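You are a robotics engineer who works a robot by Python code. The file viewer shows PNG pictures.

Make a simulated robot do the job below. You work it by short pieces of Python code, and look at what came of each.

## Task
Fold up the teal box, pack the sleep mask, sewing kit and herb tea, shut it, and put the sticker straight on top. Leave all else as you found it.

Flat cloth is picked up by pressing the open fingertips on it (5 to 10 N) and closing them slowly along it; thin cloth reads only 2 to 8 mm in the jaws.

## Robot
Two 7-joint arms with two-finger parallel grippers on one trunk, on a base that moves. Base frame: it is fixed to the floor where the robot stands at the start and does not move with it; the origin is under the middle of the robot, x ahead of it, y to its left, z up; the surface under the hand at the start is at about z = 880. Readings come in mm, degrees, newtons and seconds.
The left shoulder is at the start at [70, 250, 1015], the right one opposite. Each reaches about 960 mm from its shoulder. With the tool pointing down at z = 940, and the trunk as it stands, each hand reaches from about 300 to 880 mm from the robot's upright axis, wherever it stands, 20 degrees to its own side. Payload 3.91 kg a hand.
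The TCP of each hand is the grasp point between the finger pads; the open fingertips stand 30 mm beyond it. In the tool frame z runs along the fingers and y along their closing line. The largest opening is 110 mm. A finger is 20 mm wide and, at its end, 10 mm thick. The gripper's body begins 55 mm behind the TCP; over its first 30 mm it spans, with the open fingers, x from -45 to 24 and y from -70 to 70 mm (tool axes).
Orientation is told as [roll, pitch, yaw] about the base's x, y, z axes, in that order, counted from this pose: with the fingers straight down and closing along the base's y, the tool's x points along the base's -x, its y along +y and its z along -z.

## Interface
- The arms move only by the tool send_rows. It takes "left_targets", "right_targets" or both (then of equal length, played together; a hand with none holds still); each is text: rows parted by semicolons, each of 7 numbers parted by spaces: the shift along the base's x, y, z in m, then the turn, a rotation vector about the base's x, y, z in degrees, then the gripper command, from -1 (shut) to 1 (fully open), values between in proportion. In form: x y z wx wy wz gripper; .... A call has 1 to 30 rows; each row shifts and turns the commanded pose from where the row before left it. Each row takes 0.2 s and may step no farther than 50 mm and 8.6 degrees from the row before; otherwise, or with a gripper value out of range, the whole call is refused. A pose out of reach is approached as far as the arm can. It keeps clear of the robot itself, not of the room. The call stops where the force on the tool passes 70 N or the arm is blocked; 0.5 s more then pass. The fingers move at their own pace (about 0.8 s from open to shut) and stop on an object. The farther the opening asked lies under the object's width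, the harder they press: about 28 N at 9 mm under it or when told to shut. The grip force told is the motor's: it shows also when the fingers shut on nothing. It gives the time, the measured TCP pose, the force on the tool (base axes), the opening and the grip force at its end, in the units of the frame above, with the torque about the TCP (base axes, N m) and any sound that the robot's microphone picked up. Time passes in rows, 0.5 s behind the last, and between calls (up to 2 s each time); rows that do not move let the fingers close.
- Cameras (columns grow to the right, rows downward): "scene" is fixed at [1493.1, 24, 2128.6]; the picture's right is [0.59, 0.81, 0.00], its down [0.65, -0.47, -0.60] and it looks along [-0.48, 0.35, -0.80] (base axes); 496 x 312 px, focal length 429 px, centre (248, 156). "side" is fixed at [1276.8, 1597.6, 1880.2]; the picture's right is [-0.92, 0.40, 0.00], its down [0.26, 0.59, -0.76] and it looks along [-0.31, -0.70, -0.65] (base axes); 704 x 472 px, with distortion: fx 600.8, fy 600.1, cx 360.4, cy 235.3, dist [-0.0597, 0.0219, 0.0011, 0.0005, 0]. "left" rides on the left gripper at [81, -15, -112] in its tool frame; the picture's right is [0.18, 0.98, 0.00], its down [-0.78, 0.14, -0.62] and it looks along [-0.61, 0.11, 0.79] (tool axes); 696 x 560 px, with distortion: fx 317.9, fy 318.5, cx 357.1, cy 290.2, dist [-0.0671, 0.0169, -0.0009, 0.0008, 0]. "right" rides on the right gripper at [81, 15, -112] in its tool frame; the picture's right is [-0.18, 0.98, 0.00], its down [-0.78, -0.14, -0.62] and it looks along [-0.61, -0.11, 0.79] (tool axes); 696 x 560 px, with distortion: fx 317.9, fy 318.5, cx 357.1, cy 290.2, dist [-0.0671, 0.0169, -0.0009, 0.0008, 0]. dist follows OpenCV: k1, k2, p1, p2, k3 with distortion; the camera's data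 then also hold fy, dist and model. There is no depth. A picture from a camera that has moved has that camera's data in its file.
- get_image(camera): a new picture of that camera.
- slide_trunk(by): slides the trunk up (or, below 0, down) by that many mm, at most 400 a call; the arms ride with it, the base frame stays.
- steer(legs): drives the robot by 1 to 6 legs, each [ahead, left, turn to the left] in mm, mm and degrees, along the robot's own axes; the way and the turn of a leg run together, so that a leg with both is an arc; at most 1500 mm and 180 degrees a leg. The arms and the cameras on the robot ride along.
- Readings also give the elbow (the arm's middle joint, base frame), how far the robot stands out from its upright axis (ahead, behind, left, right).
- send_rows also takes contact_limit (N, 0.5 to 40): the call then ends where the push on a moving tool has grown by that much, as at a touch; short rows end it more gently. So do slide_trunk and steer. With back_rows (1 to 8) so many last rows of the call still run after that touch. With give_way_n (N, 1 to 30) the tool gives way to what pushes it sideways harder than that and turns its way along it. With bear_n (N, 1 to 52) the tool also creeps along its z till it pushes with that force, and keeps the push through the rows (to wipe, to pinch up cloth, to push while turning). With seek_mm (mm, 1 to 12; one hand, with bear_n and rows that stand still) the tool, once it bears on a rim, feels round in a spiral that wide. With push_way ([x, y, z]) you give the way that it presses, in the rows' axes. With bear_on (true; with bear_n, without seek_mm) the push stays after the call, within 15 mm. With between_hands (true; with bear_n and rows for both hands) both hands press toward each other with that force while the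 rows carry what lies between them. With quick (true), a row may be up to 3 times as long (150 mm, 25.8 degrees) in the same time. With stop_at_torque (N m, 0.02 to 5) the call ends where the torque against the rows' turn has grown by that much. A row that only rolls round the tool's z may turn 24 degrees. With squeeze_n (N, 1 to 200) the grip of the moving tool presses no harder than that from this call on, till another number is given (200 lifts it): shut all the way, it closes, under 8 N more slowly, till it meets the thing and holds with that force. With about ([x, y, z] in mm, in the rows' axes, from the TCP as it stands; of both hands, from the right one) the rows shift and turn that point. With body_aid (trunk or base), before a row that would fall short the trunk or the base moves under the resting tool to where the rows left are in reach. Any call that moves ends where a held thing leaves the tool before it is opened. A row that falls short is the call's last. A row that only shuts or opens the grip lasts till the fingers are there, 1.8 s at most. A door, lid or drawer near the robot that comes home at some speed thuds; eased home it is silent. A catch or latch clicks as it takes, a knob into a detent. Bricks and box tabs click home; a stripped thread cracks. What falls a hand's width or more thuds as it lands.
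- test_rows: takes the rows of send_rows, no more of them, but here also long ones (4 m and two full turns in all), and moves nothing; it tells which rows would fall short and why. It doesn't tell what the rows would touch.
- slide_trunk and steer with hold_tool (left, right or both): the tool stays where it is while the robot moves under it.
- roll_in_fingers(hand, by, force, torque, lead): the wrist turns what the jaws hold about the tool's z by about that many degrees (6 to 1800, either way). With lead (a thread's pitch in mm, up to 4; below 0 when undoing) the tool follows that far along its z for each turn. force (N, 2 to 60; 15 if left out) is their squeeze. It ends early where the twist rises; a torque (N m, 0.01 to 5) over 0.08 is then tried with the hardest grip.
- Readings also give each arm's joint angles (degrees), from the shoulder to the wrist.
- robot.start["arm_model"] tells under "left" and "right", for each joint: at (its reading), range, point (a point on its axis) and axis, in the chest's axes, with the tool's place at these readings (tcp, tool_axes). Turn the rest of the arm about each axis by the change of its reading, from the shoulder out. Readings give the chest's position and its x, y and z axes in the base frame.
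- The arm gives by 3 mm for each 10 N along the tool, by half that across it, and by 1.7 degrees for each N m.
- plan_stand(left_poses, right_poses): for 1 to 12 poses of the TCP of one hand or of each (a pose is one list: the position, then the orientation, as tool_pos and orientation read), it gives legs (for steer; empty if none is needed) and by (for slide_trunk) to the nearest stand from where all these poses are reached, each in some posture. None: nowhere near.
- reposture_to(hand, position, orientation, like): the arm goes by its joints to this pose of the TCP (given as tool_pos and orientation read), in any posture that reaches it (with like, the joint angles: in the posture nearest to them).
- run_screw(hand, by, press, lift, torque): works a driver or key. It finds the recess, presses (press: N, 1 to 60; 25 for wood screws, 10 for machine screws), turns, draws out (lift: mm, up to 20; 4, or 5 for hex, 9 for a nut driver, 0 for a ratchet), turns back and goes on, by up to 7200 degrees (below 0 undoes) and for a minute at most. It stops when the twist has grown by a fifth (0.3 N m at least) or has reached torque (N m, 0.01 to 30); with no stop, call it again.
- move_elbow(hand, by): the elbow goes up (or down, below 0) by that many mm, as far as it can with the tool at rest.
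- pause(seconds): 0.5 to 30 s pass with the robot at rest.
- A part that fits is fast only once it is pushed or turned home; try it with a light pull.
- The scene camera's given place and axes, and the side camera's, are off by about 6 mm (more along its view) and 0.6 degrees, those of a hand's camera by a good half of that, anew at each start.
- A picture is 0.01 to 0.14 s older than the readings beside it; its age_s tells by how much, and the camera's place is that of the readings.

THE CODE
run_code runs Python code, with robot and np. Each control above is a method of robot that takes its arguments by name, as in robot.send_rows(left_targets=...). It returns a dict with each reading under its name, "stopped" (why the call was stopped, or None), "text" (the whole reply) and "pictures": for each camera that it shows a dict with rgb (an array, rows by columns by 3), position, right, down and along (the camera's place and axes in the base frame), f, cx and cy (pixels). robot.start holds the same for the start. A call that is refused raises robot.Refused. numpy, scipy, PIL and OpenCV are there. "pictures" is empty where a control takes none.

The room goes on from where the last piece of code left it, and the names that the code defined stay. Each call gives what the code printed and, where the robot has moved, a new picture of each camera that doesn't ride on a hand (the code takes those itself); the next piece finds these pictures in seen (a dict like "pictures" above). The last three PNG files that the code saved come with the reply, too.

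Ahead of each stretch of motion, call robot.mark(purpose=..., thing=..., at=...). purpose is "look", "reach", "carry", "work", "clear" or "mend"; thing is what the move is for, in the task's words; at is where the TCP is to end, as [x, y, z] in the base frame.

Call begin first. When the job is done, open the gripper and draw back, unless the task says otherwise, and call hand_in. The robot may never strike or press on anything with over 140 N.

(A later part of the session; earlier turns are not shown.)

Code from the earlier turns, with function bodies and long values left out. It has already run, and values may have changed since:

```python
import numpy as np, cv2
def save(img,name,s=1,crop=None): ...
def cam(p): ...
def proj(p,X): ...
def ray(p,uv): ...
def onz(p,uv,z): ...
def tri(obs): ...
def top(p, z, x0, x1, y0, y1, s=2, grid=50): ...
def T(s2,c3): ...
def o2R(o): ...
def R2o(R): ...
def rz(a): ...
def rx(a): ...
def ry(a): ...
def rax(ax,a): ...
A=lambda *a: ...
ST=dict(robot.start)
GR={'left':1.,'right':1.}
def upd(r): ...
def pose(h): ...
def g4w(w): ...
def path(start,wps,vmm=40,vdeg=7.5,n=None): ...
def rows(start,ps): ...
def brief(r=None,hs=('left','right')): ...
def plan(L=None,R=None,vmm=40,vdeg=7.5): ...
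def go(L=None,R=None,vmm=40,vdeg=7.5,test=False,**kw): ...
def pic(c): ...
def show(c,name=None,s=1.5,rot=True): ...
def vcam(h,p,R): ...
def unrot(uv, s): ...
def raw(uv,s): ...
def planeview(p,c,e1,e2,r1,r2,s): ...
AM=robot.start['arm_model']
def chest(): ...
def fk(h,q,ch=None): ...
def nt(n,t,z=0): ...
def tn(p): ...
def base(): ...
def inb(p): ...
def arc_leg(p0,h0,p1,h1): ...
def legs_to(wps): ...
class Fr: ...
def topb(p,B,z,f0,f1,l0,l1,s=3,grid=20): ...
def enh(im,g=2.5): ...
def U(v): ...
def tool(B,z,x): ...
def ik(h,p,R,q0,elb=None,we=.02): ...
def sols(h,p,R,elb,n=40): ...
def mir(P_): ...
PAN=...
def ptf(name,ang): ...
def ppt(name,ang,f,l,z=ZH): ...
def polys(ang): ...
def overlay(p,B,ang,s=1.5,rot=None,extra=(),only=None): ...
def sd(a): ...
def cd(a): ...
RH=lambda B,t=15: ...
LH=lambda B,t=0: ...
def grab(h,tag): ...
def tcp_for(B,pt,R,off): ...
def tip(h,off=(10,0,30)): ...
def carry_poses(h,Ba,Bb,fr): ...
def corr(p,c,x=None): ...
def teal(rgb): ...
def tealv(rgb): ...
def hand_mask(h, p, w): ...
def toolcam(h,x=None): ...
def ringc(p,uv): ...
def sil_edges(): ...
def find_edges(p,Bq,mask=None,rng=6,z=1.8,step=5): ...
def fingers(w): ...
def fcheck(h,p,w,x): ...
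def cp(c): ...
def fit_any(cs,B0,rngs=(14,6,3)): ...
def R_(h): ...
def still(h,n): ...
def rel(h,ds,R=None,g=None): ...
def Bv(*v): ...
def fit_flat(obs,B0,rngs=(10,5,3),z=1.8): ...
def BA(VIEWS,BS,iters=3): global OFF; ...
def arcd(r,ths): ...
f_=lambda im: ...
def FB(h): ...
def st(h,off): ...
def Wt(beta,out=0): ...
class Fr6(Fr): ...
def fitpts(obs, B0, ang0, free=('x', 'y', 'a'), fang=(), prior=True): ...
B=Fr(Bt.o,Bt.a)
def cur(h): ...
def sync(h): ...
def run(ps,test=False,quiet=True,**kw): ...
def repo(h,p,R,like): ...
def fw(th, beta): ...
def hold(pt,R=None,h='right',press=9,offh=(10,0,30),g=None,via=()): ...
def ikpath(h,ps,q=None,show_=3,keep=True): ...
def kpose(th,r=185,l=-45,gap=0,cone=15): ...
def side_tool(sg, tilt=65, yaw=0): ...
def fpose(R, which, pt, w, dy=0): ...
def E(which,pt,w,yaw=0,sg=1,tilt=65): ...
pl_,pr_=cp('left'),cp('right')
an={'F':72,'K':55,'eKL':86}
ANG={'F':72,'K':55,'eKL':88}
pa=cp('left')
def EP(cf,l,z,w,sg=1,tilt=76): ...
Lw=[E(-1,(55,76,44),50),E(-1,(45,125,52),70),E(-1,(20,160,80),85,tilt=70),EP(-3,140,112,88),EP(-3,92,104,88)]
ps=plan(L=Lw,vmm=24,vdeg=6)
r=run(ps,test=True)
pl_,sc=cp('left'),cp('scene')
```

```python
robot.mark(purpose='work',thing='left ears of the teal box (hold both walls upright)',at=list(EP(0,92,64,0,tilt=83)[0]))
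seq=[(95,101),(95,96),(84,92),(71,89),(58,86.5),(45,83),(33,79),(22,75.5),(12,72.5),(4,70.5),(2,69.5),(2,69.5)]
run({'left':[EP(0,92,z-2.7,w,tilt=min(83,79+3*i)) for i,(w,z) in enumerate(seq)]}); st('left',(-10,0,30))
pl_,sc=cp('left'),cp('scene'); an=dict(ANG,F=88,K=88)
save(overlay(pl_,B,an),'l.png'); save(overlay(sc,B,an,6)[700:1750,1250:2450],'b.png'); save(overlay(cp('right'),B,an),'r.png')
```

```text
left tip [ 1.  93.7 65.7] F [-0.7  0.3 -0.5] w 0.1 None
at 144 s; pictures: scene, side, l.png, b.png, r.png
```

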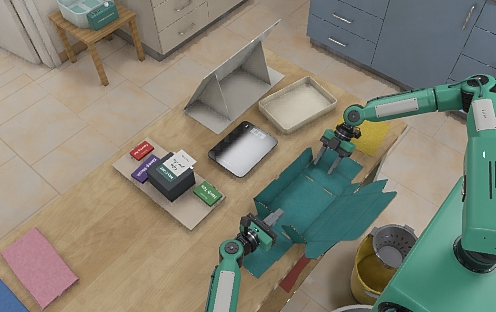

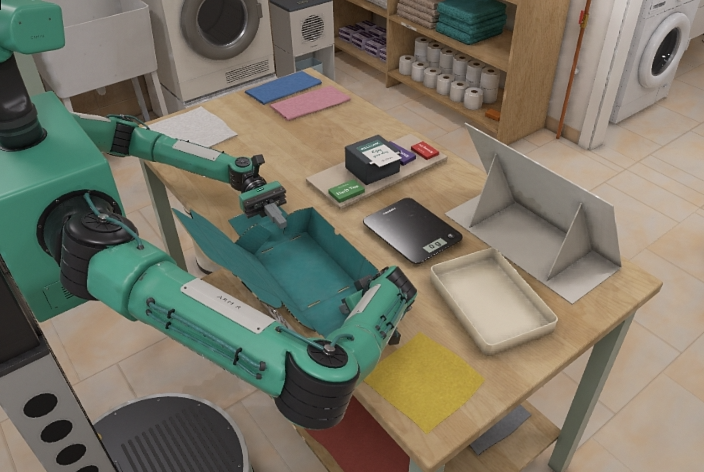

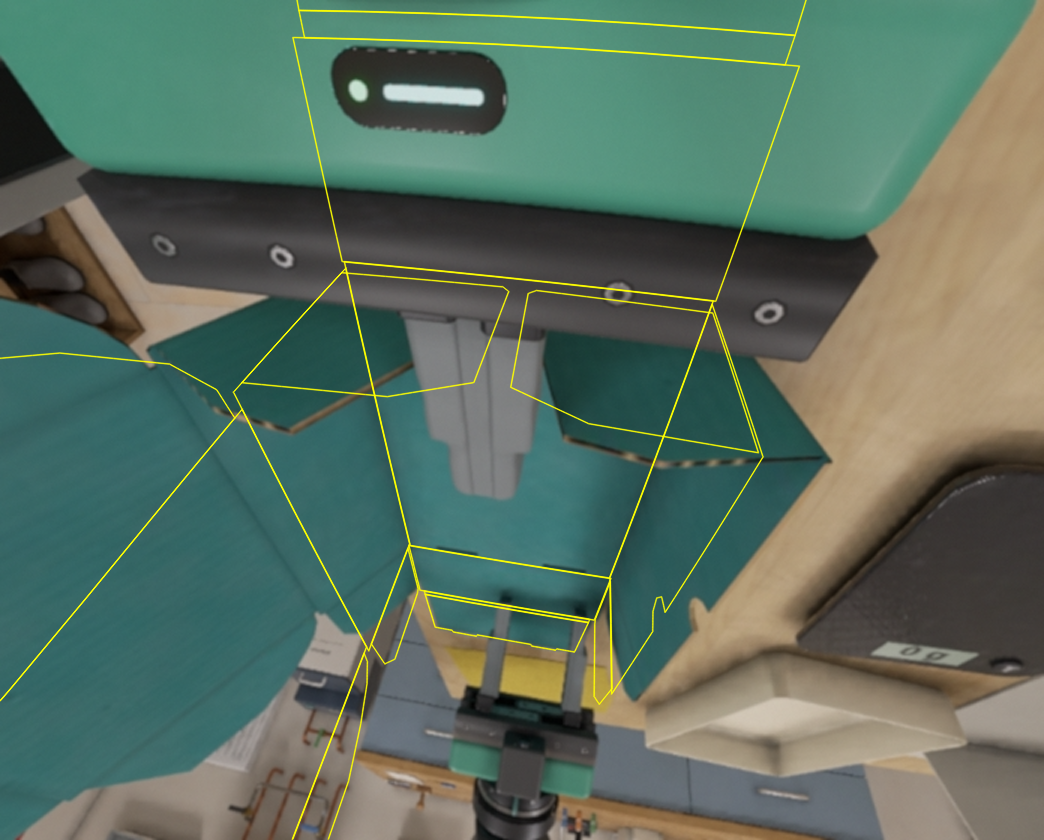

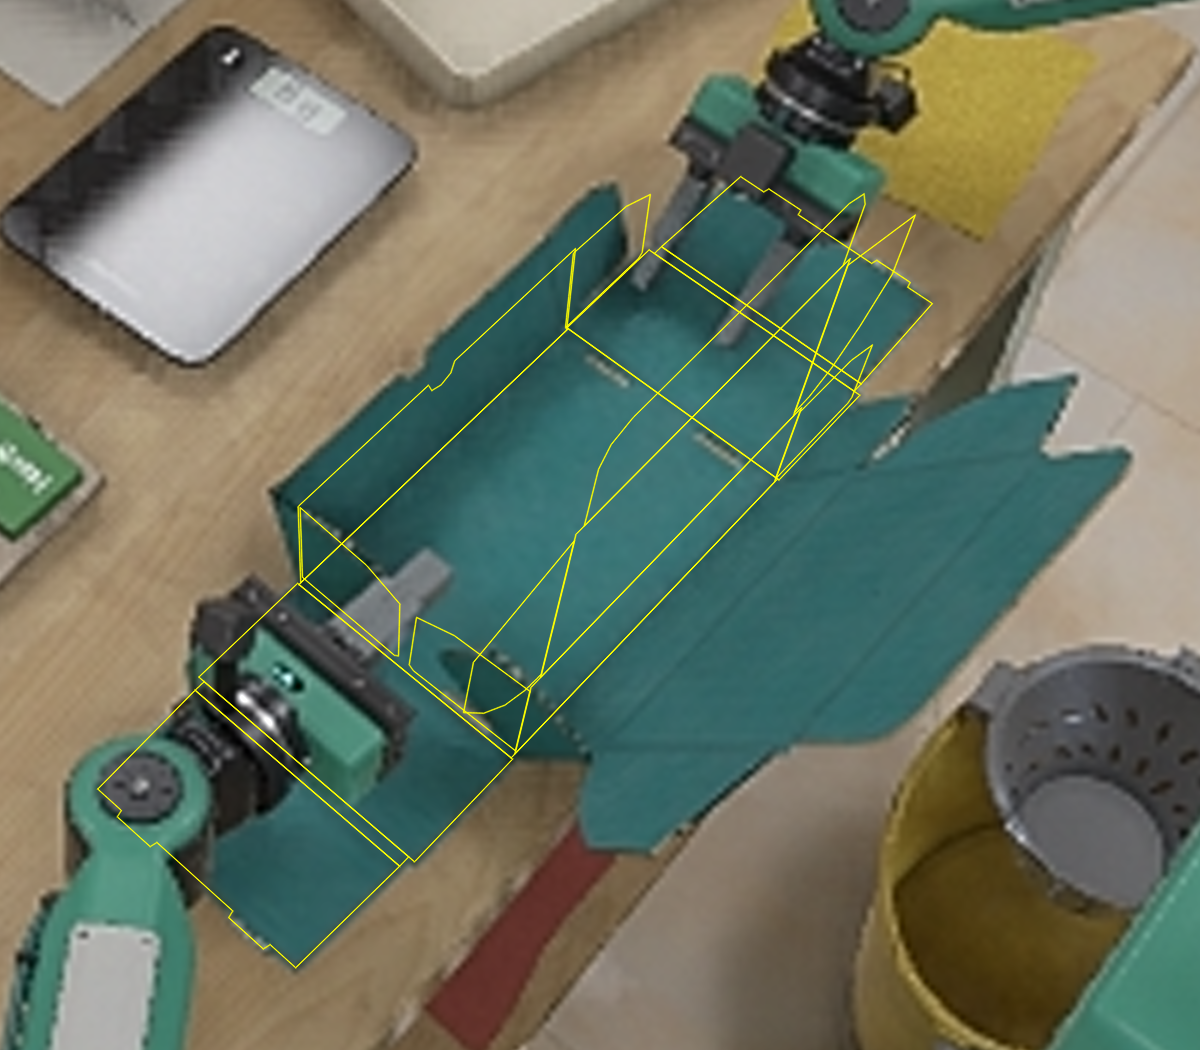

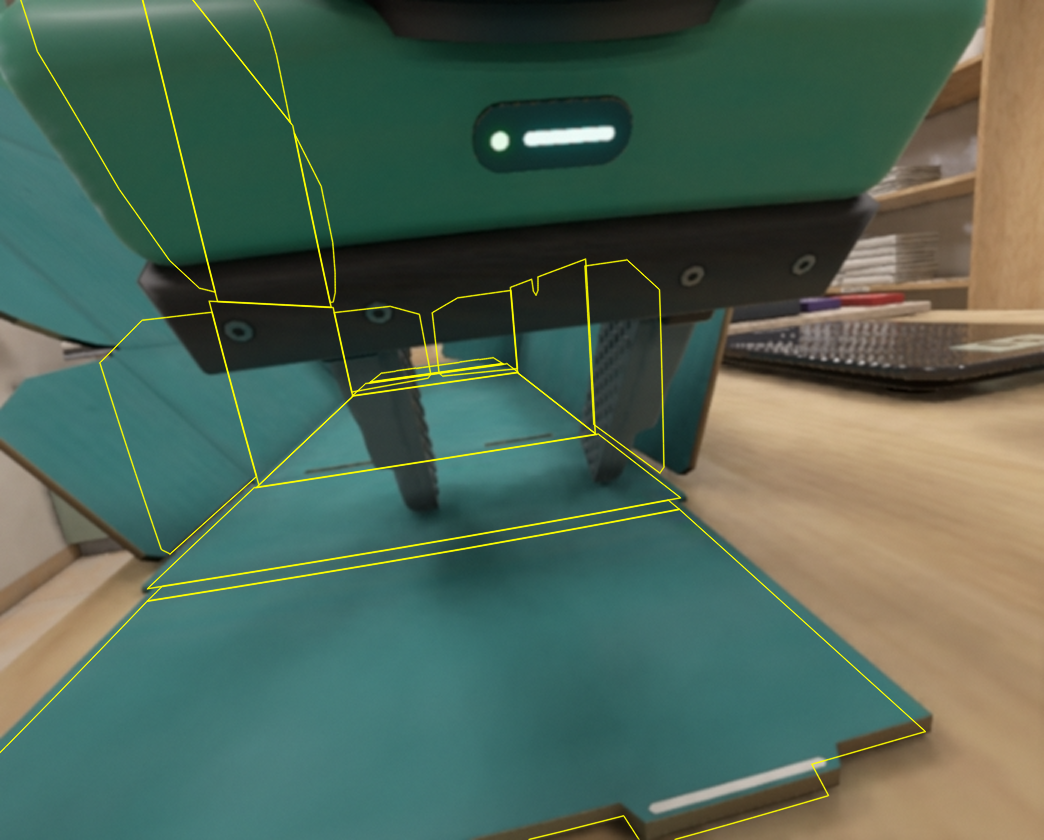

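```python
ZH=2.6
obs=[(pl_,(293,430),1.5,'eKL',-138,187),(pl_,(564,437),1.5,'eFL',138,187),(pl_,(665,463),1.5,'eFL',149,163),(pl_,(830,461),1.5,'F',154.3,116),(pl_,(148,349),1.5,'K',-156,116),(pl_,(313,613),1.5,'K',-156,-116),(pl_,(634,700),1.5,'F',154.3,-116)]
Bt,an=fitpts(obs,B,ANG,('x','y'),('F','K','eKL','eFL'))
for k,f_,l_ in[('eKL',-138,187),('eKL',-149,163),('eFL',138,187),('eFL',149,163)]: print(k,B.b(Bt.w(ppt(k,an,f_,l_,1.5))).round(1))
save(overlay(pl_,Bt,an,3)[550:1100,200:1800],'l.png')
```

```text
pose [989.6 579.5 880. ] 190.57 pitch 0 roll 0 in B [ 1.1 -1.1  0. ] {'F': 74.5, 'K': 55.1, 'eKL': 87.8, 'eFL': 88.8} res [1.1 0.8 3.7 3.1 2.7 5.  6.6]
eKL [-50.9 117.2  94.9]
eKL [-76.9 116.3  90.2]
eFL [ 23.9 116.   81.7]
eFL [ 50.  115.5  85.9]
at 144 s; pictures: l.png
```

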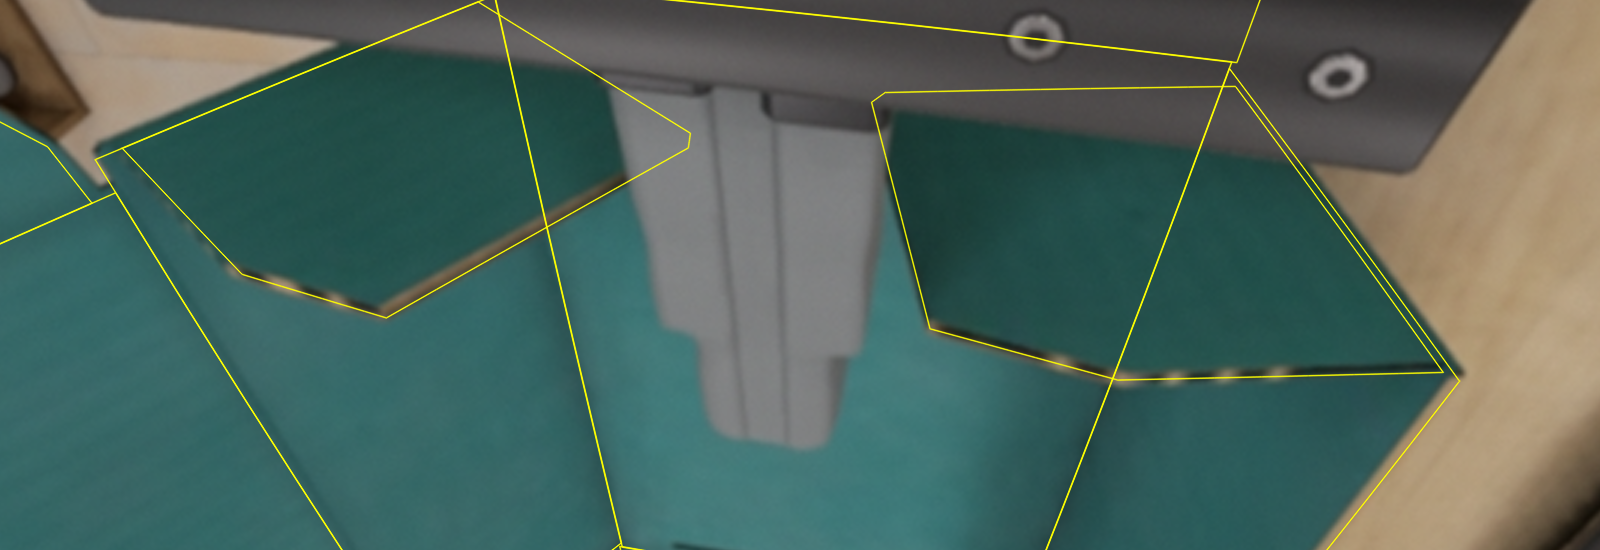

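```python
def ear_top(lam):
    pts=np.array([(0,75.5),(48.5,73),(72.5,62)]); return np.c_[76-pts[:,0]*cd(lam)+pts[:,1]*sd(lam),2.6+pts[:,0]*sd(lam)+pts[:,1]*cd(lam)][::-1]
def press_pt(lam,back):
    t=ear_top(lam); pad=t[0,0]+back; xs=np.linspace(pad,pad+13,14); return pad,np.interp(xs,t[:,0],t[:,1]).max()
lams=[35,31,27,23,19,15,12,9,6,3,1]; tab=[press_pt(l,b) for l,b in zip(lams,np.linspace(13,8,len(lams)))]
for l,t in zip(lams,tab): print(l,np.round(t,1))
TL=68; dz=(116-TL)*np.tan(np.radians(7))
def EPP(rear,front,z,sg=1): return EP((front-rear)/2,TL*sg,z-dz,rear+front,sg,83)
def delay(ps,g0,k=1):
    gs=[g0]*k+[p[2] for p in ps]; ps=ps+[ps[-1]]*k; return [(p[0],p[1],g) for p,g in zip(ps,gs)]
robot.mark(purpose='mend',thing='left ears of the teal box (hold both walls upright)',at=list(EPP(12,12,72)[0]))
go(L=[EP(0,85,88,2,tilt=83),EPP(20,10,104),EPP(65,44,104)],vmm=14)
run({'left':still('left',1)+[EPP(65,44,98),EPP(65,44,93.5),EPP(65,44,92.2)]+delay([EPP(p,min(44,p+3),z) for p,z in tab[1:5]],g4w(109))}); st('left',(-10,0,30))
pl_=cp('left'); save(overlay(pl_,B,dict(ANG,F=74,K=71)),'l.png')
```

```text
35 [65.2 92.6]
31 [58.3 91.7]
27 [51.5 90.3]
23 [45.  88.7]
19 [38.6 87.2]
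15 [32.5 85.2]
12 [28.  83.5]
9 [23.6 81.5]
6 [19.4 79.3]
3 [15.3 76.8]
1 [12.6 75. ]
left tip [ 1.8 67.5 81.7] F [0.4 0.4 0.4] w 80.0 None
at 148 s; pictures: scene, side, l.png
```

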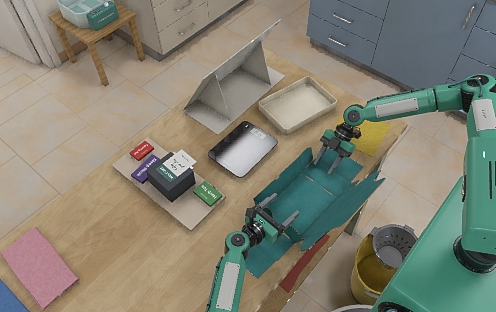

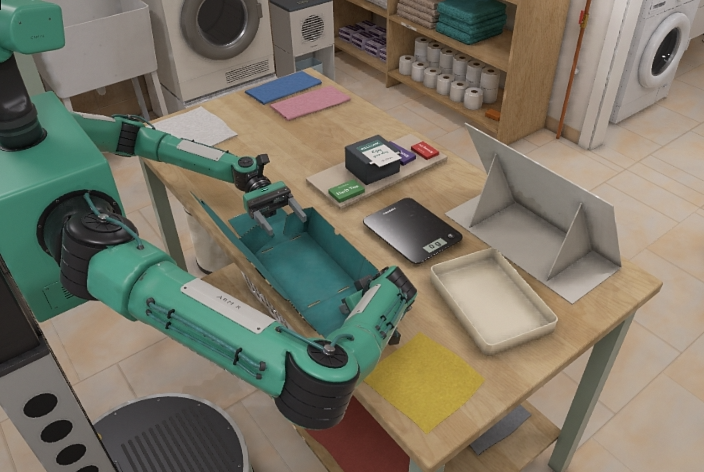

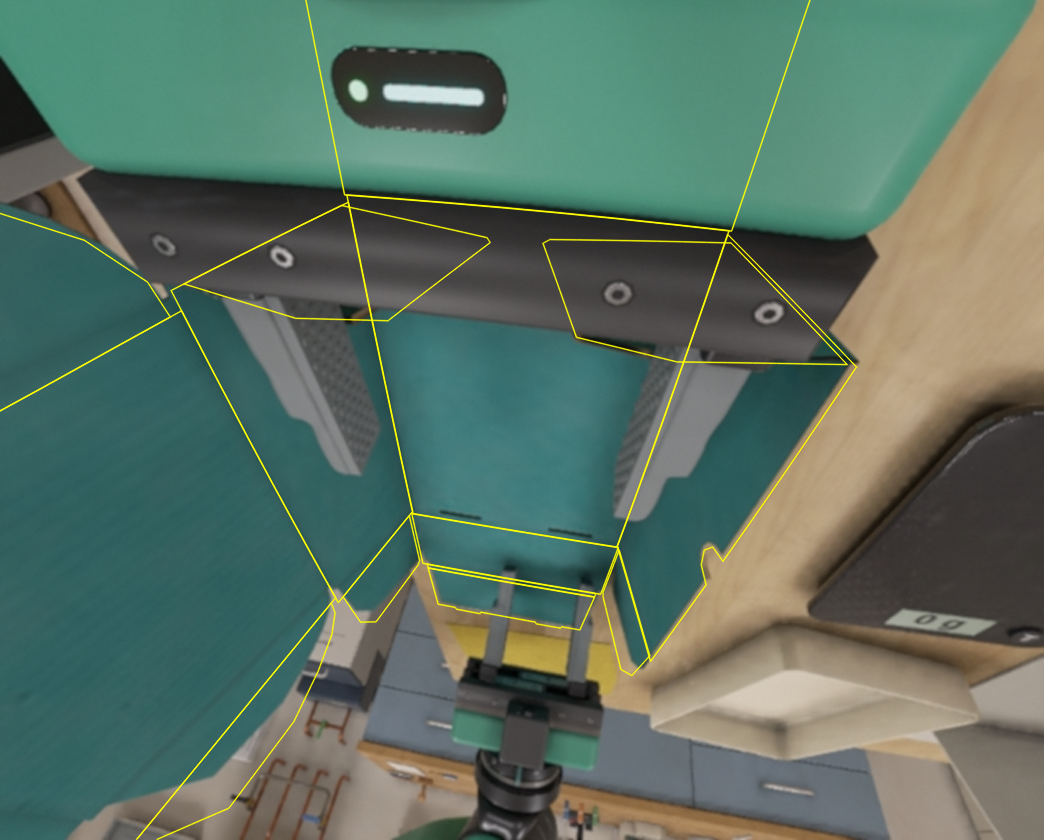

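```python
lams=[22,19,16,13,10,7.5,5,3,1.5]; tab=[press_pt(l,3) for l in lams]; print(np.round(tab,1).tolist())
ps=[EPP(p,p+e,z-4) for (p,z),e in zip(tab,[6,7,6,4,3,2,1,0,0])]
run({'left':delay(ps,GR['left'])+[]}); st('left',(-10,0,30))
pl_=cp('left'); an=dict(ANG,F=88,K=88); save(overlay(pl_,B,an),'l.png'); save(overlay(cp('right'),B,an),'r.png')
```

```text
[[35.0, 88.0], [30.6, 86.4], [26.4, 84.6], [22.3, 82.6], [18.4, 80.4], [15.2, 78.5], [12.2, 76.4], [9.8, 74.7], [8.1, 73.3]]
left tip [ 0.6 68.8 67.6] F [ 1.8 -0.5  8.3] w 15.9 None
at 150 s; pictures: scene, side, l.png, r.png
```

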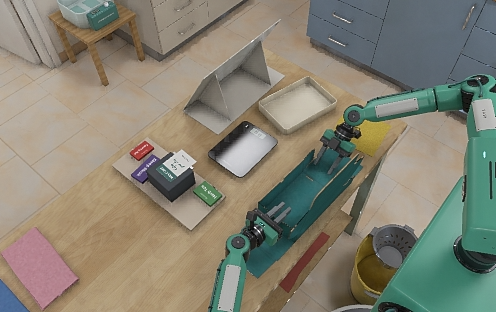

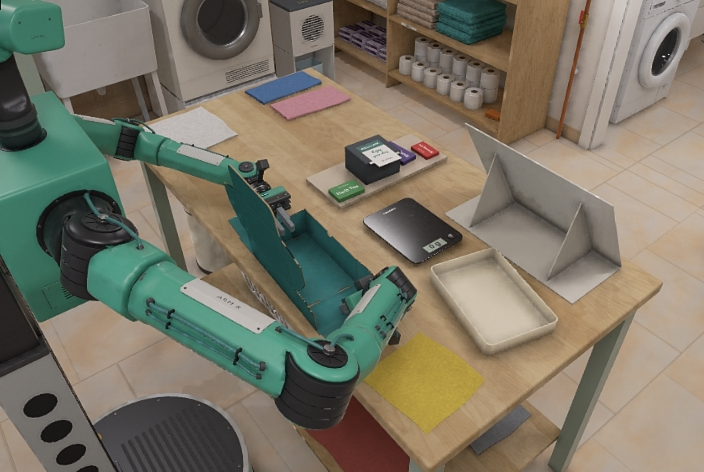

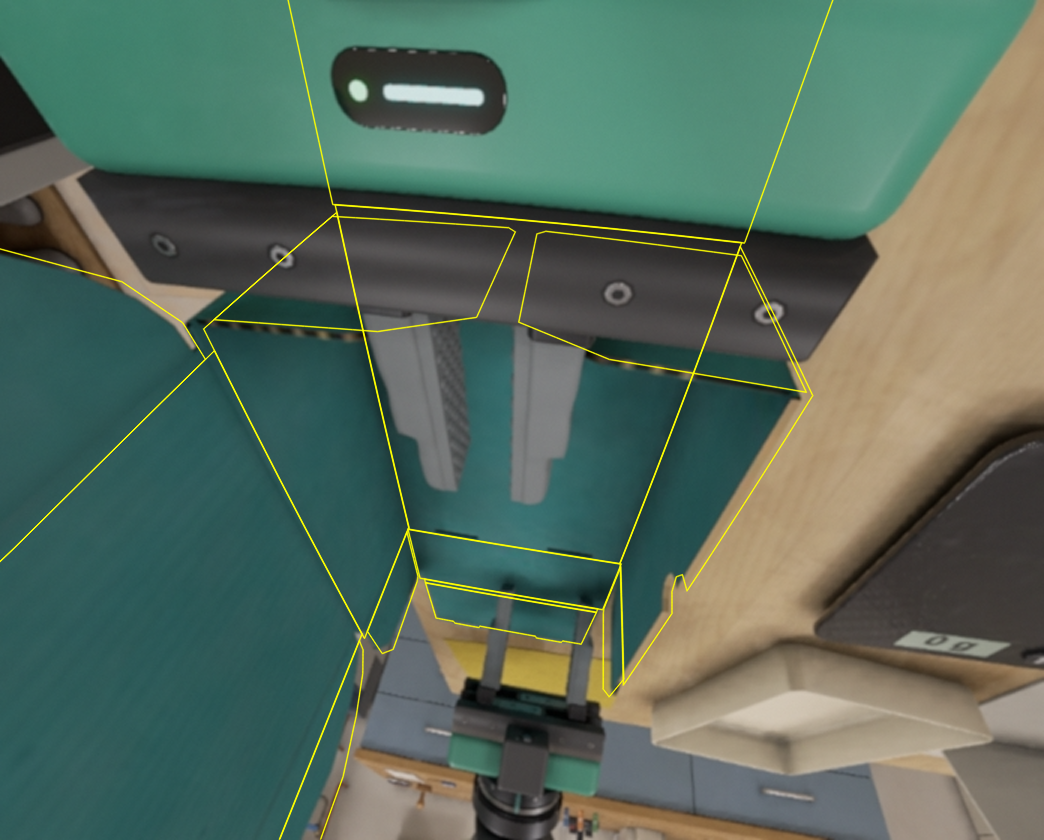

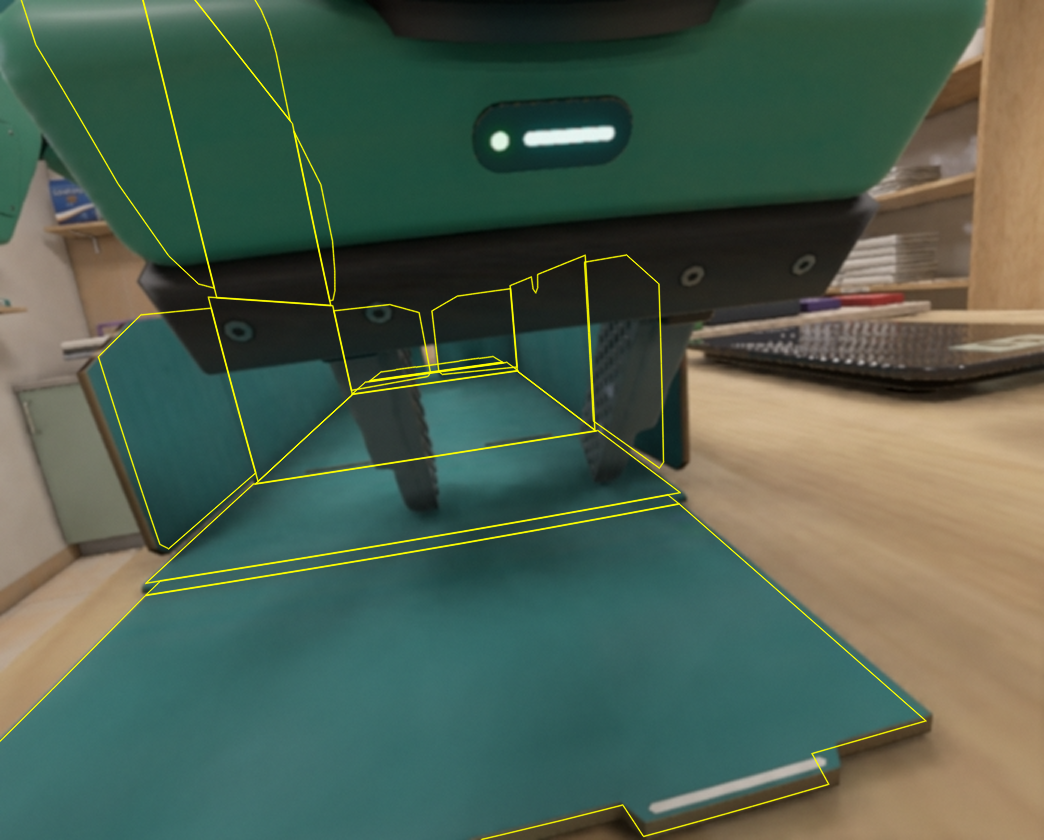

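```python
p,R_1,g=cur('left')
ps=[(p+Bv(.15*i,0,-1.1*i),rax(Bv(0,1,0),-.5*i)@R_1,g) for i in range(1,6)]
print(B.b(ps[-1][0]+ps[-1][1]@A(0,20,0)),B.b(ps[-1][0]+ps[-1][1]@A(0,-20,0)))
run({'left':ps+[ps[-1]]*2}); st('left',(-10,0,30)); print(ST['left_moment'])
pl_=cp('left'); an=dict(ANG,F=90,K=88); save(overlay(pl_,B,an),'l.png'); save(overlay(cp('right'),B,an),'r.png')
```

```text
[-19.23096443  96.55769112  70.6244355 ] [20.73096443 96.55769112 72.36921099]
left tip [ 2.8 67.9 64.4] F [ 2.5 -0.2 16. ] w 14.5 None
[-0.31, -0.06, -0.04]
at 152 s; pictures: scene, side, l.png, r.png
```

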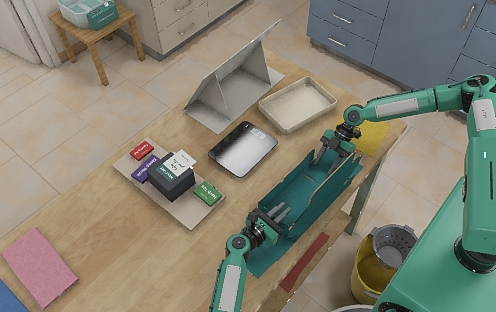

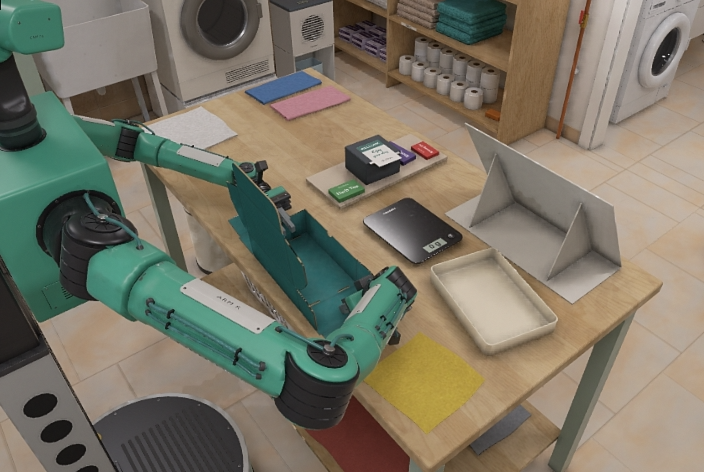

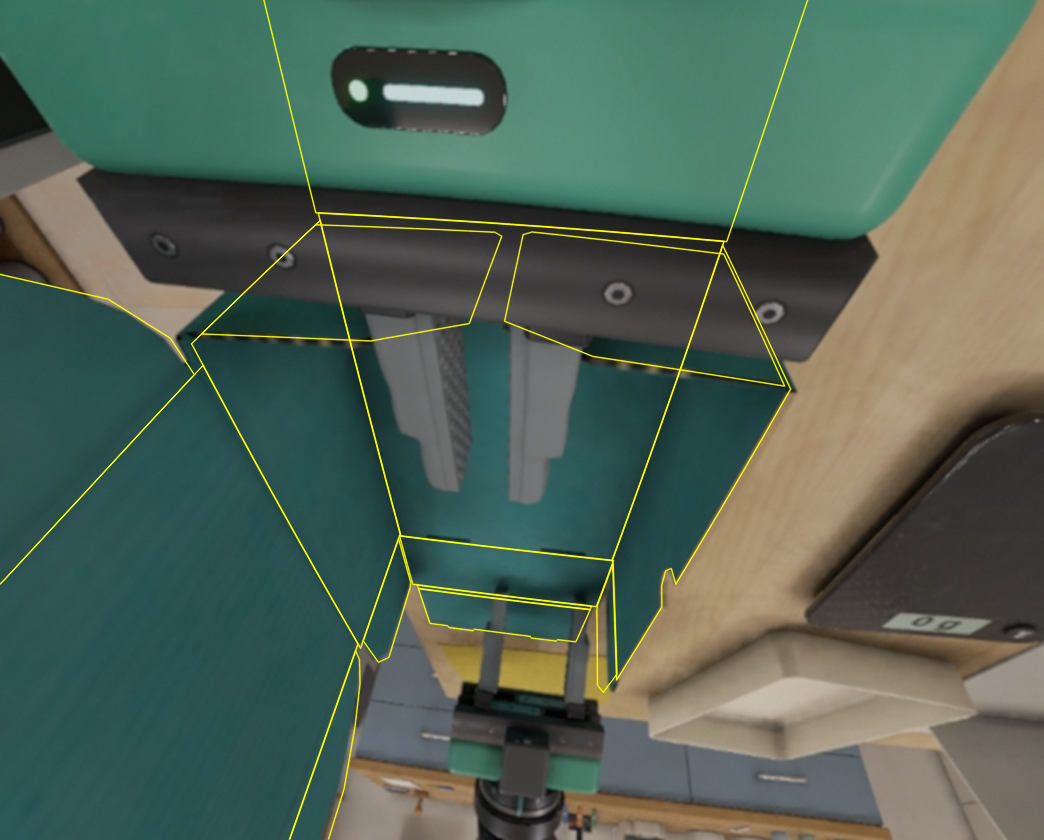

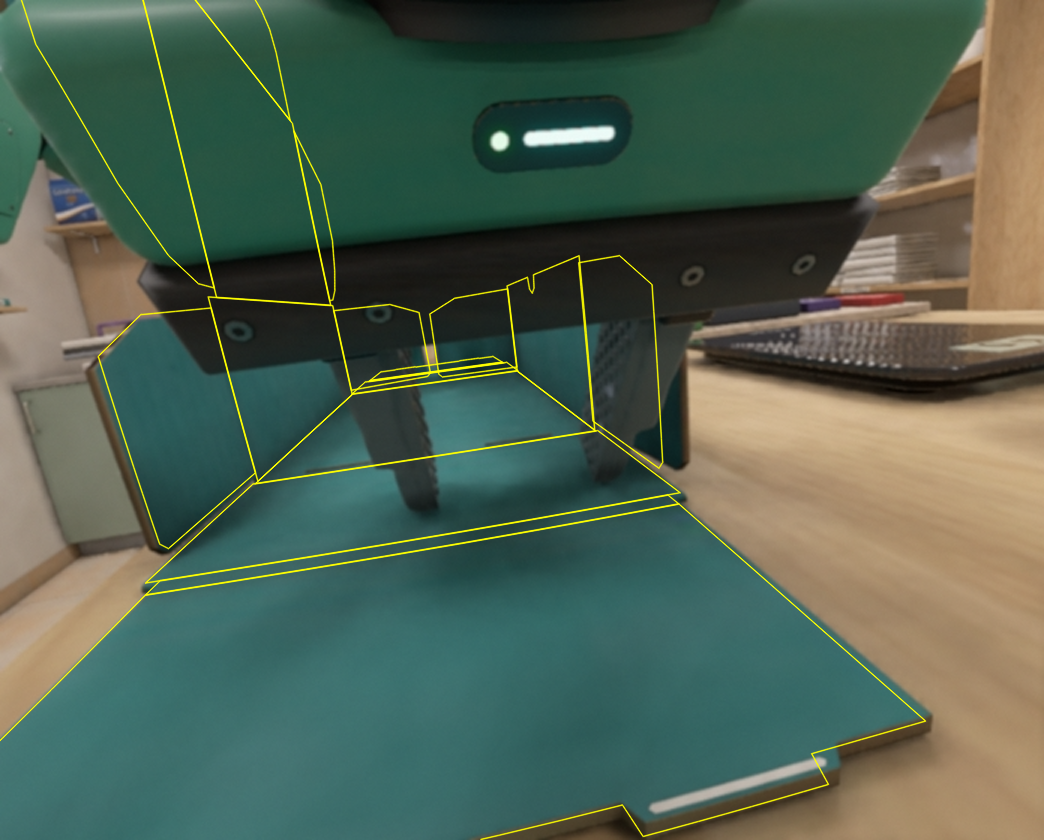

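```python
import inspect
brief()
print(ANG)
```

```text
t 152.1 stopped: None
  left [1006.6, 483.4, 958.1] [-22.8, 82.2, -102.1] F [-2.5, -0.3, 16.0] M [-0.31, -0.06, -0.04] w 14.5 0.0 elb [1316.0, 55.6, 1035.6] q [45.6, 35.2, -72.9, 96.7, 139.9, -34.9, 86.5]
  right [925.7, 756.7, 911.5] [-0.3, -40.7, -79.3] F [-0.6, -0.9, 21.8] M [-0.22, -0.25, 0.06] w 50.5 0.0 elb [1143.7, 1119.2, 1201.7] q [68.5, 67.6, -94.5, 99.5, 120.3, -48.4, -75.9]
  > left joints allow a turn about the tool's z of: [280.0, -100.0]
  > stops so far: 1, the hardest at 88 N
{'F': 72, 'K': 55, 'eKL': 88, 'eFL': 88}
at 152 s; pictures: none, as the robot has not moved
```

```python
print(PAN)
ANG.update(F=90,K=88)
ps_={c:cp(c) for c in ['scene','side','left','right']}
save(overlay(ps_['scene'],B,ANG,3),'a.png',1,crop=(500,200,1488,936))
save(overlay(ps_['right'],B,ANG,1.5),'b.png')
save(overlay(ps_['side'],B,ANG,2),'c.png',1)
```

```text
{'base': (None, None, [(76, 117.5), (76, -117.5), (-76, -117.5), (-76, 117.5)]), 'F': ('base', ((76, 0), (0, -1)), [(76, 116), (154.3, 116), (154.3, 11), (146, 8), (143, 0), (146, -8), (154.3, -11), (154.3, -116), (76, -116)]), 'K': ('base', ((-76, 0), (0, 1)), [(-76, 114.5), (-156, 114.5), (-156, -114.5), (-76, -114.5)]), 'lid': ('K', ((-156, 0), (0, 1)), [(-156, 107), (-304, 107), (-304, -107), (-156, -107)]), 'T': ('lid', ((-304, 0), (0, 1)), [(-304, 101), (-355, 101), (-369, 95), (-375, 81), (-375, -81), (-369, -95), (-355, -101), (-304, -101)]), 'eFL': ('F', ((0, 114.5), (1, 0)), [(80, 114.5), (80, 184), (83, 187), (138, 187), (149, 163), (151.5, 114.5)]), 'eKL': ('K', ((0, 114.5), (1, 0)), [(-80, 114.5), (-80, 184), (-83, 187), (-138, 187), (-149, 163), (-151.5, 114.5)]), 'OL': ('base', ((0, 117.5), (1, 0)), [(77, 117.5), (77, 196), (-77, 196), (-77, 117.5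)]), 'SL': ('OL', ((0, 196), (1, 0)), [(73, 196), (73, 203), (-73, 203), (-73, 196)]), 'IL': ('SL', ((0, 203), (1, 0)), [(73, 203), (70.5, 279), (53, 279), (52, 283), (28, 283), (27, 279), (-27, 279), (-28, 283), (-52, 283), (-53, 279), (-70.5, 279), (-73, 203)]), 'DL': ('lid', ((0, 107), (1, 0)), [(-160, 107), (-161, 120), (-170, 137), (-190, 156), (-220, 175), (-273, 175), (-298, 107)]), 'eFR': ('F', ((0, -114.5), (-1, 0)), [(80, -114.5), (80, -184), (83, -187), (138, -187), (149, -163), (151.5, -114.5)]), 'eKR': ('K', ((0, -114.5), (-1, 0)), [(-80, -114.5), (-80, -184), (-83, -187), (-138, -187), (-149, -163), (-151.5, -114.5)]), 'OR': ('base', ((0, -117.5), (-1, 0)), [(77, -117.5), (77, -196), (-77, -196), (-77, -117.5)]), 'SR': ('OR', ((0, -196), (-1, 0)), [(73, -196), (73, -203), (-73, -203), (-73, -196)]), 'IR': ('SR', ((0, -203), (-1, 0)), [(73, -203), (70.5, -279), (53, -279), (52, -283), (28, -283), (27, -279), (-27, -279), (-28, -283), (-52, -283), (-53, -279), (-70.5, -279), (-73, -203)]), 'DR': ('lid', ((0, -107), (-1, 0)), [(-160, -107), (-161, -120), (-170, -137), (-190, -156), (-220, -175), (-273, -175), (-298, -107)])}
at 152 s; pictures: a.png, b.png, c.png
```

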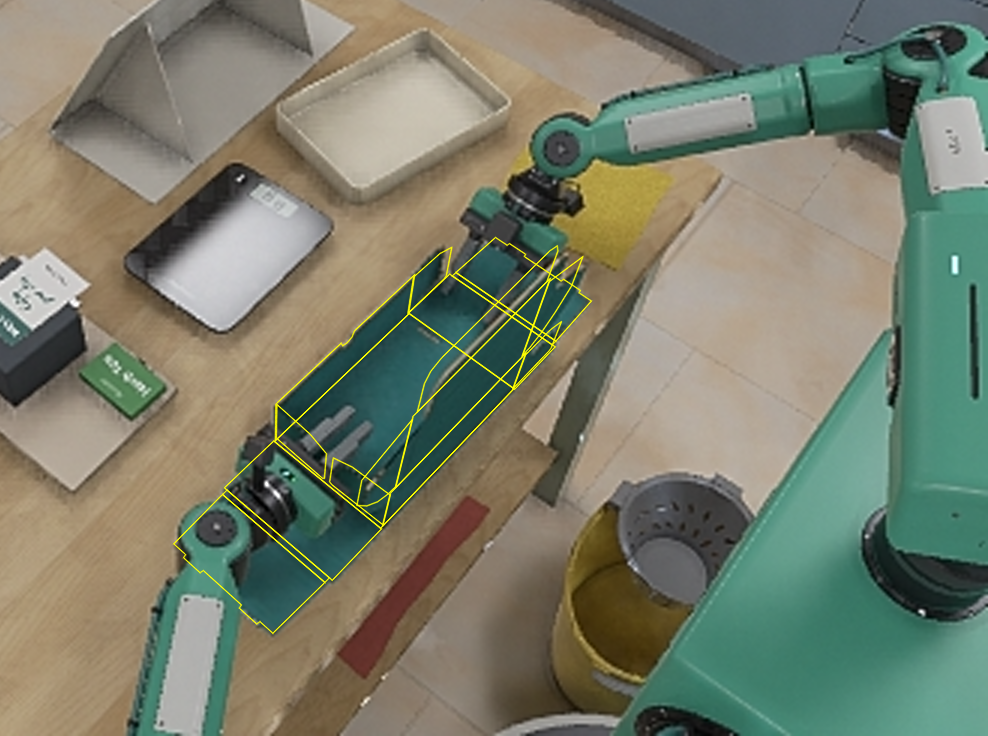

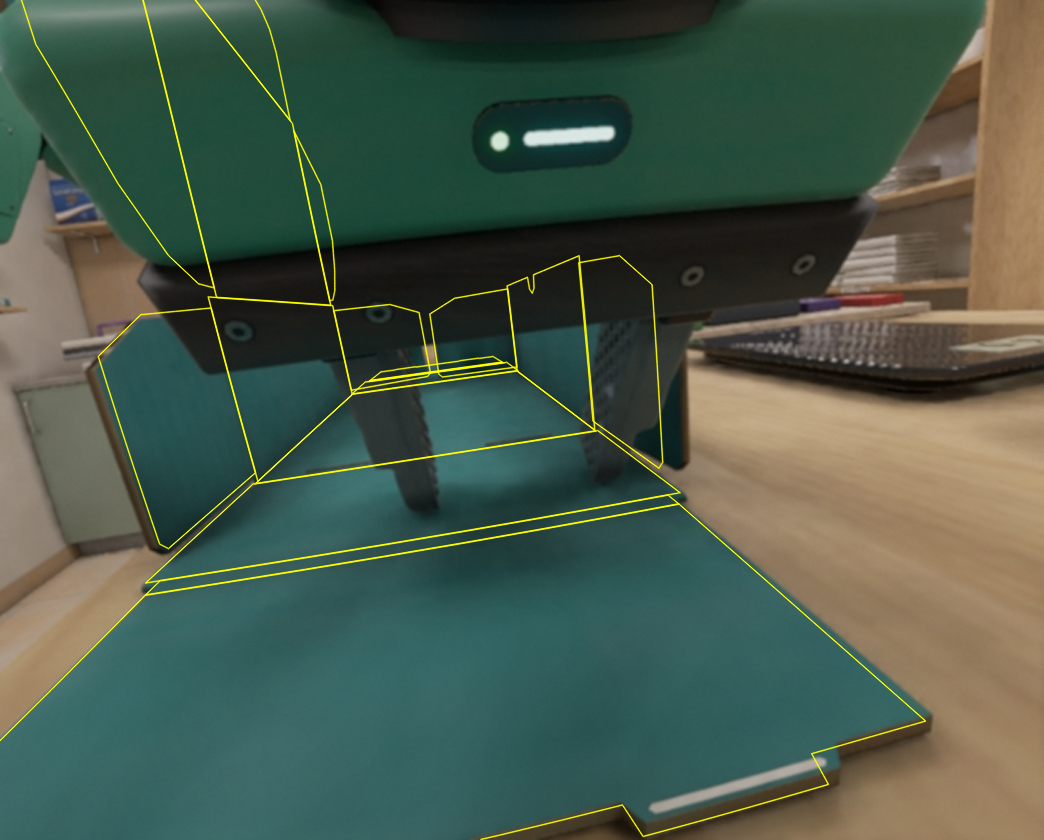

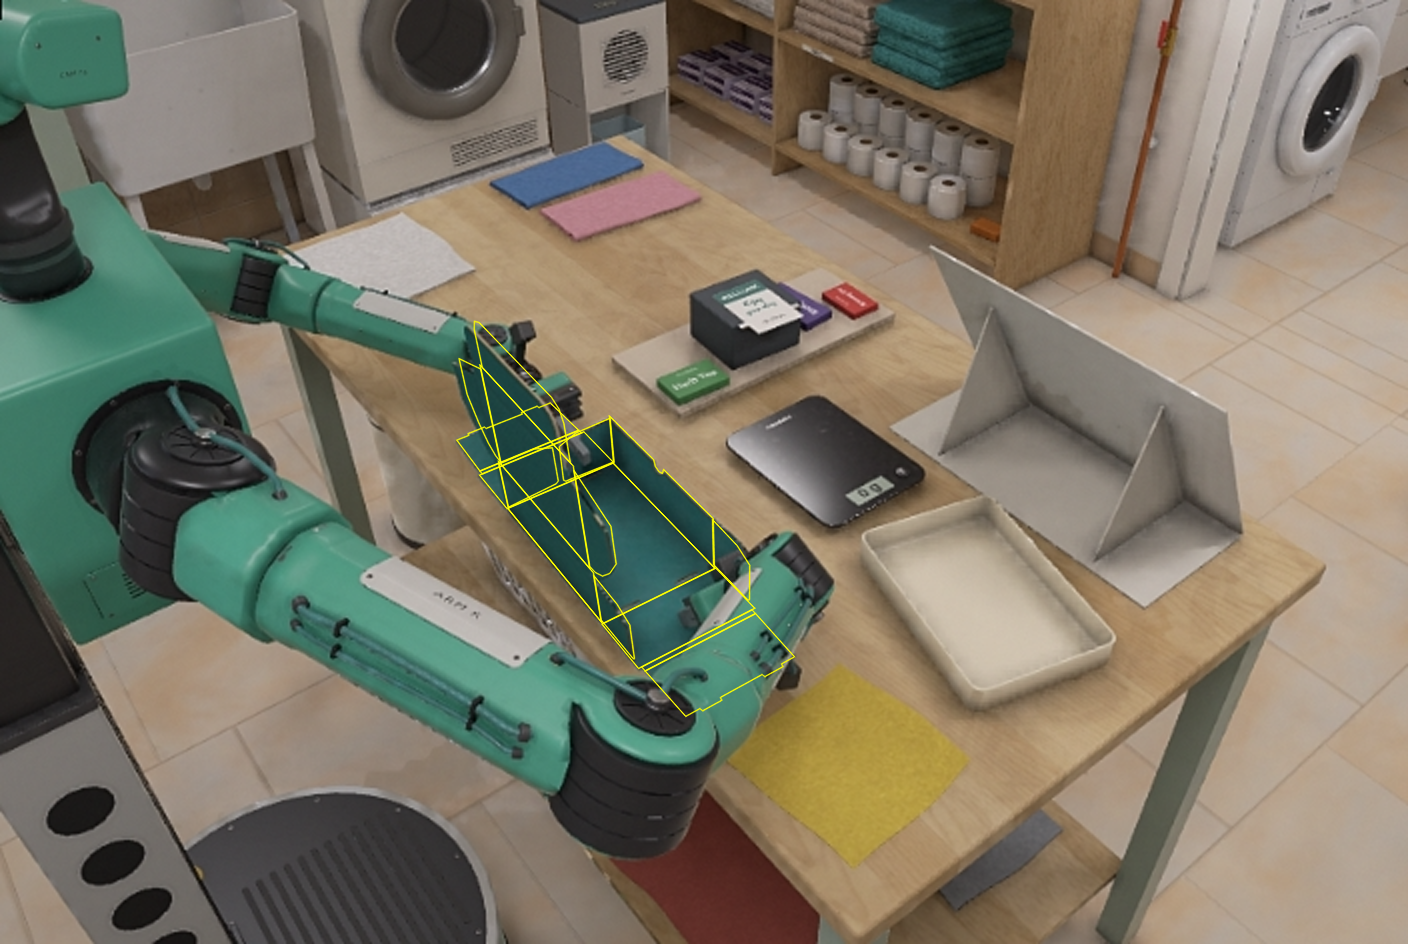

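```python
print(AM['right']['range'])
def vt(tilt,roll,sg=-1,yaw=0):
    # side_tool rolled about its own z
    return side_tool(sg,tilt,yaw)@rz(roll)
pr,Rr,gr=cur('right')
print((side_tool(-1,40).T@Rr).round(2))
def TP(pt,R,w): return (tcp_for(B,pt,R,(0,0,30)),R,g4w(w))
for s in (1,-1):
    wp=[TP((28,-200,35),Rr,50),TP((10,-250,90),vt(42,s*160),50),TP((-40,-270,110),vt(50,s*100),55),TP((-100,-250,85),vt(62,s*40),60),TP((-135,-215,55),vt(72,s*5),70),E(1,(-104,-172,45),70,6,-1,74)]
    ps=path(cur('right'),wp,30,8)
    print(s,len(ps),(B.R.T@vt(50,s*90))[:,0].round(2)); q=ikpath('right',ps)
```

```text
[[-66.0, 170.0], [-23.0, 147.0], [-147.0, 147.0], [2.0, 144.0], [-164.0, 164.0], [-115.0, 115.0], [-172.0, 172.0]]
[[-1. -0.  0.]
 [ 0. -1.  0.]
 [ 0. -0.  1.]]
1 26 [1. 0. 0.]
0 [ 70.  69. -94. 100. 120. -51. -76.] e 0.0 elb [-260. -516.  329.] wr [  29. -329.  190.] tcp [  29. -207.   45.]
3 [ 72.  78. -89. 101. 126. -60. -99.] e 0.0 elb [-312. -539.  354.] wr [  11. -393.  249.] tcp [  11. -266.  108.]
6 [  70.   82.  -88.  104.  130.  -59. -126.] e 0.0 elb [-339. -547.  361.] wr [ -11. -412.  253.] tcp [  -8. -278.  118.]
9 [  68.   86.  -87.  105.  134.  -60. -153.] e 0.0 elb [-360. -552.  367.] wr [ -30. -429.  252.] tcp [ -28. -287.  125.]
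12 [  -8.   78.   -4.  106.  127.  -68. -172.] e 0.0 elb [-400. -548.  302.] wr [ -51. -439.  243.] tcp [ -48. -291.  125.]
15 [   2.   30.   28.  110.   94. -115. -172.] e 24.8 elb [-389. -363.   45.] wr [ -77. -434.  232.] tcp [ -71. -284.  113.]
18 [   0.   28.   29.  116.   99. -115. -172.] e 96.7 elb [-400. -354.   38.] wr [-100. -414.  247.] tcp [ -94. -278.  102.]
21 [  -1.   24.   31.  123.  101. -115. -172.] e 168.9 elb [-406. -329.   25.] wr [-125. -386.  259.] tcp [-117. -260.   82.]
24 [  -0.   21.   28.  132.   99. -115. -172.] e 227.7 elb [-406. -308.   15.] wr [-149. -339.  281.] tcp [-138. -225.   60.]
25 [   0.   21.   23.  137.   92. -115. -172.] e 230.5 elb [-402. -304.   14.] wr [-158. -299.  293.] tcp [-142. -197.   53.]
-1 26 [-1.  0.  0.]
0 [ 70.  69. -94. 100. 120. -51. -76.] e 0.0 elb [-260. -516.  329.] wr [  29. -329.  190.] tcp [  29. -207.   45.]
3 [ 74.  78. -92. 101. 126. -59. -62.] e 0.0 elb [-311. -539.  357.] wr [  12. -393.  249.] tcp [  11. -266.  108.]
6 [ 75.  82. -93. 103. 131. -61. -43.] e 0.0 elb [-332. -546.  364.] wr [  -5. -412.  253.] tcp [  -8. -278.  118.]
9 [ 75.  85. -95. 104. 135. -61. -24.] e 0.0 elb [-354. -551.  370.] wr [ -25. -429.  252.] tcp [ -28. -287.  125.]
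12 [ 74.  88. -96. 106. 140. -61.  -5.] e 0.0 elb [-373. -554.  374.] wr [ -46. -440.  243.] tcp [ -48. -291.  125.]
15 [ 72.  89. -98. 107. 145. -60.  12.] e 0.0 elb [-383. -556.  374.] wr [ -66. -442.  219.] tcp [ -71. -284.  113.]
18 [  70.   91. -101.  109.  152.  -57.   27.] e 0.0 elb [-395. -557.  377.] wr [ -93. -444.  194.] tcp [ -94. -278.  102.]
21 [  66.   90. -104.  109.  160.  -56.   40.] e 0.0 elb [-390. -556.  372.] wr [-115. -435.  156.] tcp [-117. -260.   82.]
24 [-10.  86. -33. 112. 164. -51.  53.] e 0.0 elb [-398. -555.  343.] wr [-145. -407.  116.] tcp [-138. -225.   60.]
25 [-13.  83. -30. 115. 164. -44.  56.] e 0.0 elb [-404. -553.  324.] wr [-161. -379.  106.] tcp [-142. -197.   53.]
at 152 s; pictures: none, as the robot has not moved
```

```python
s=-1
wp=[TP((28,-200,35),Rr,50),TP((10,-240,80),vt(44,s*160),50),TP((-35,-255,95),vt(54,s*100),55),TP((-95,-245,80),vt(64,s*40),60),TP((-135,-215,55),vt(72,s*5),70),E(1,(-104,-172,45),70,6,-1,74)]
psR=path(cur('right'),wp,36,8.3)
pl,Rl,gl=cur('left')
n=len(psR); print(n)
psL=[(pl-A(0,0,3.5*min(1,(i+1)/4)),Rl,gl) for i in range(n)]
r=run({'left':psL,'right':psR},test=True); print(r['text'] if isinstance(r,dict) else r)
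```

```text
25
25 rows; every row is in reach
every row is in reach
at 152 s; pictures: scene, side
```

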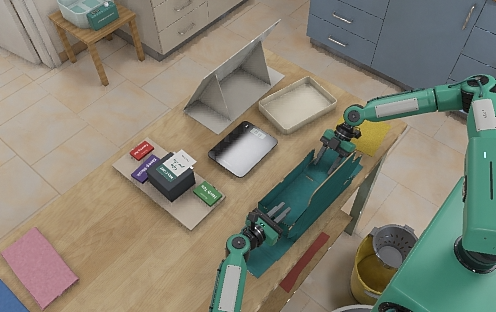

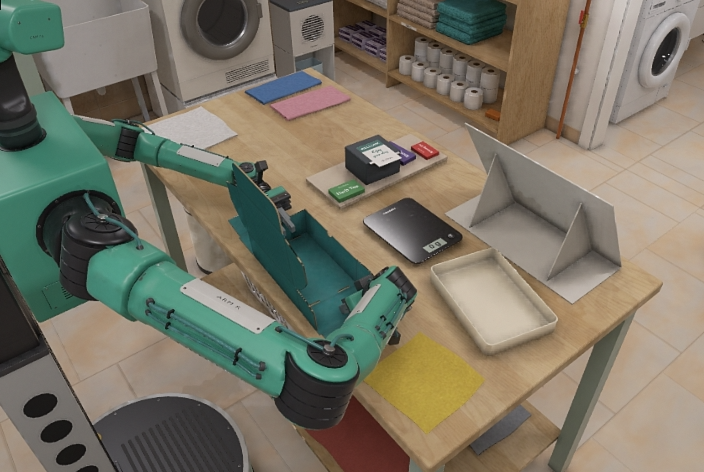

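```python
robot.mark(purpose='reach',thing='teal box, right rear ear',at=[float(x) for x in psR[-1][0]])
r=run({'left':psL,'right':psR}); brief(); st('left',(0,0,30)); st('right',(0,0,30))
pR=cp('right'); pL=cp('left')
save(overlay(pR,B,ANG,1.5),'a.png'); save(overlay(pL,B,ANG,1.5),'b.png')
```

```text
t 162.1 stopped: None
  left [1006.8, 484.6, 956.4] [-23.6, 82.0, -103.0] F [-1.1, 1.0, 22.0] M [-0.42, -0.05, -0.03] w 13.7 0.1 elb [1315.9, 58.9, 1032.1] q [45.5, 35.1, -72.8, 96.4, 139.8, -35.0, 86.3]
  right [1093.6, 798.6, 930.9] [-1.4, 74.0, 93.1] F [-0.9, -0.4, -0.1] M [-0.03, 0.01, -0.01] w 69.5 0.0 elb [1370.6, 1179.1, 1107.0] q [-31.6, 63.9, 1.6, 115.0, 136.9, -55.3, 80.1]
  > left joints allow a turn about the tool's z of: [270.0, -100.0]
  > right joints allow a turn about the tool's z of: [110.0, -270.0]
  > stops so far: 1, the hardest at 88 N
left tip [ 1.8 65.6 72.6] F [ 0.9 -1.2 22. ] w 13.7 None
right tip [-138.2 -168.8   42.6] F [ 1.   0.2 -0.1] w 69.5 None
at 162 s; pictures: scene, side, a.png, b.png
```

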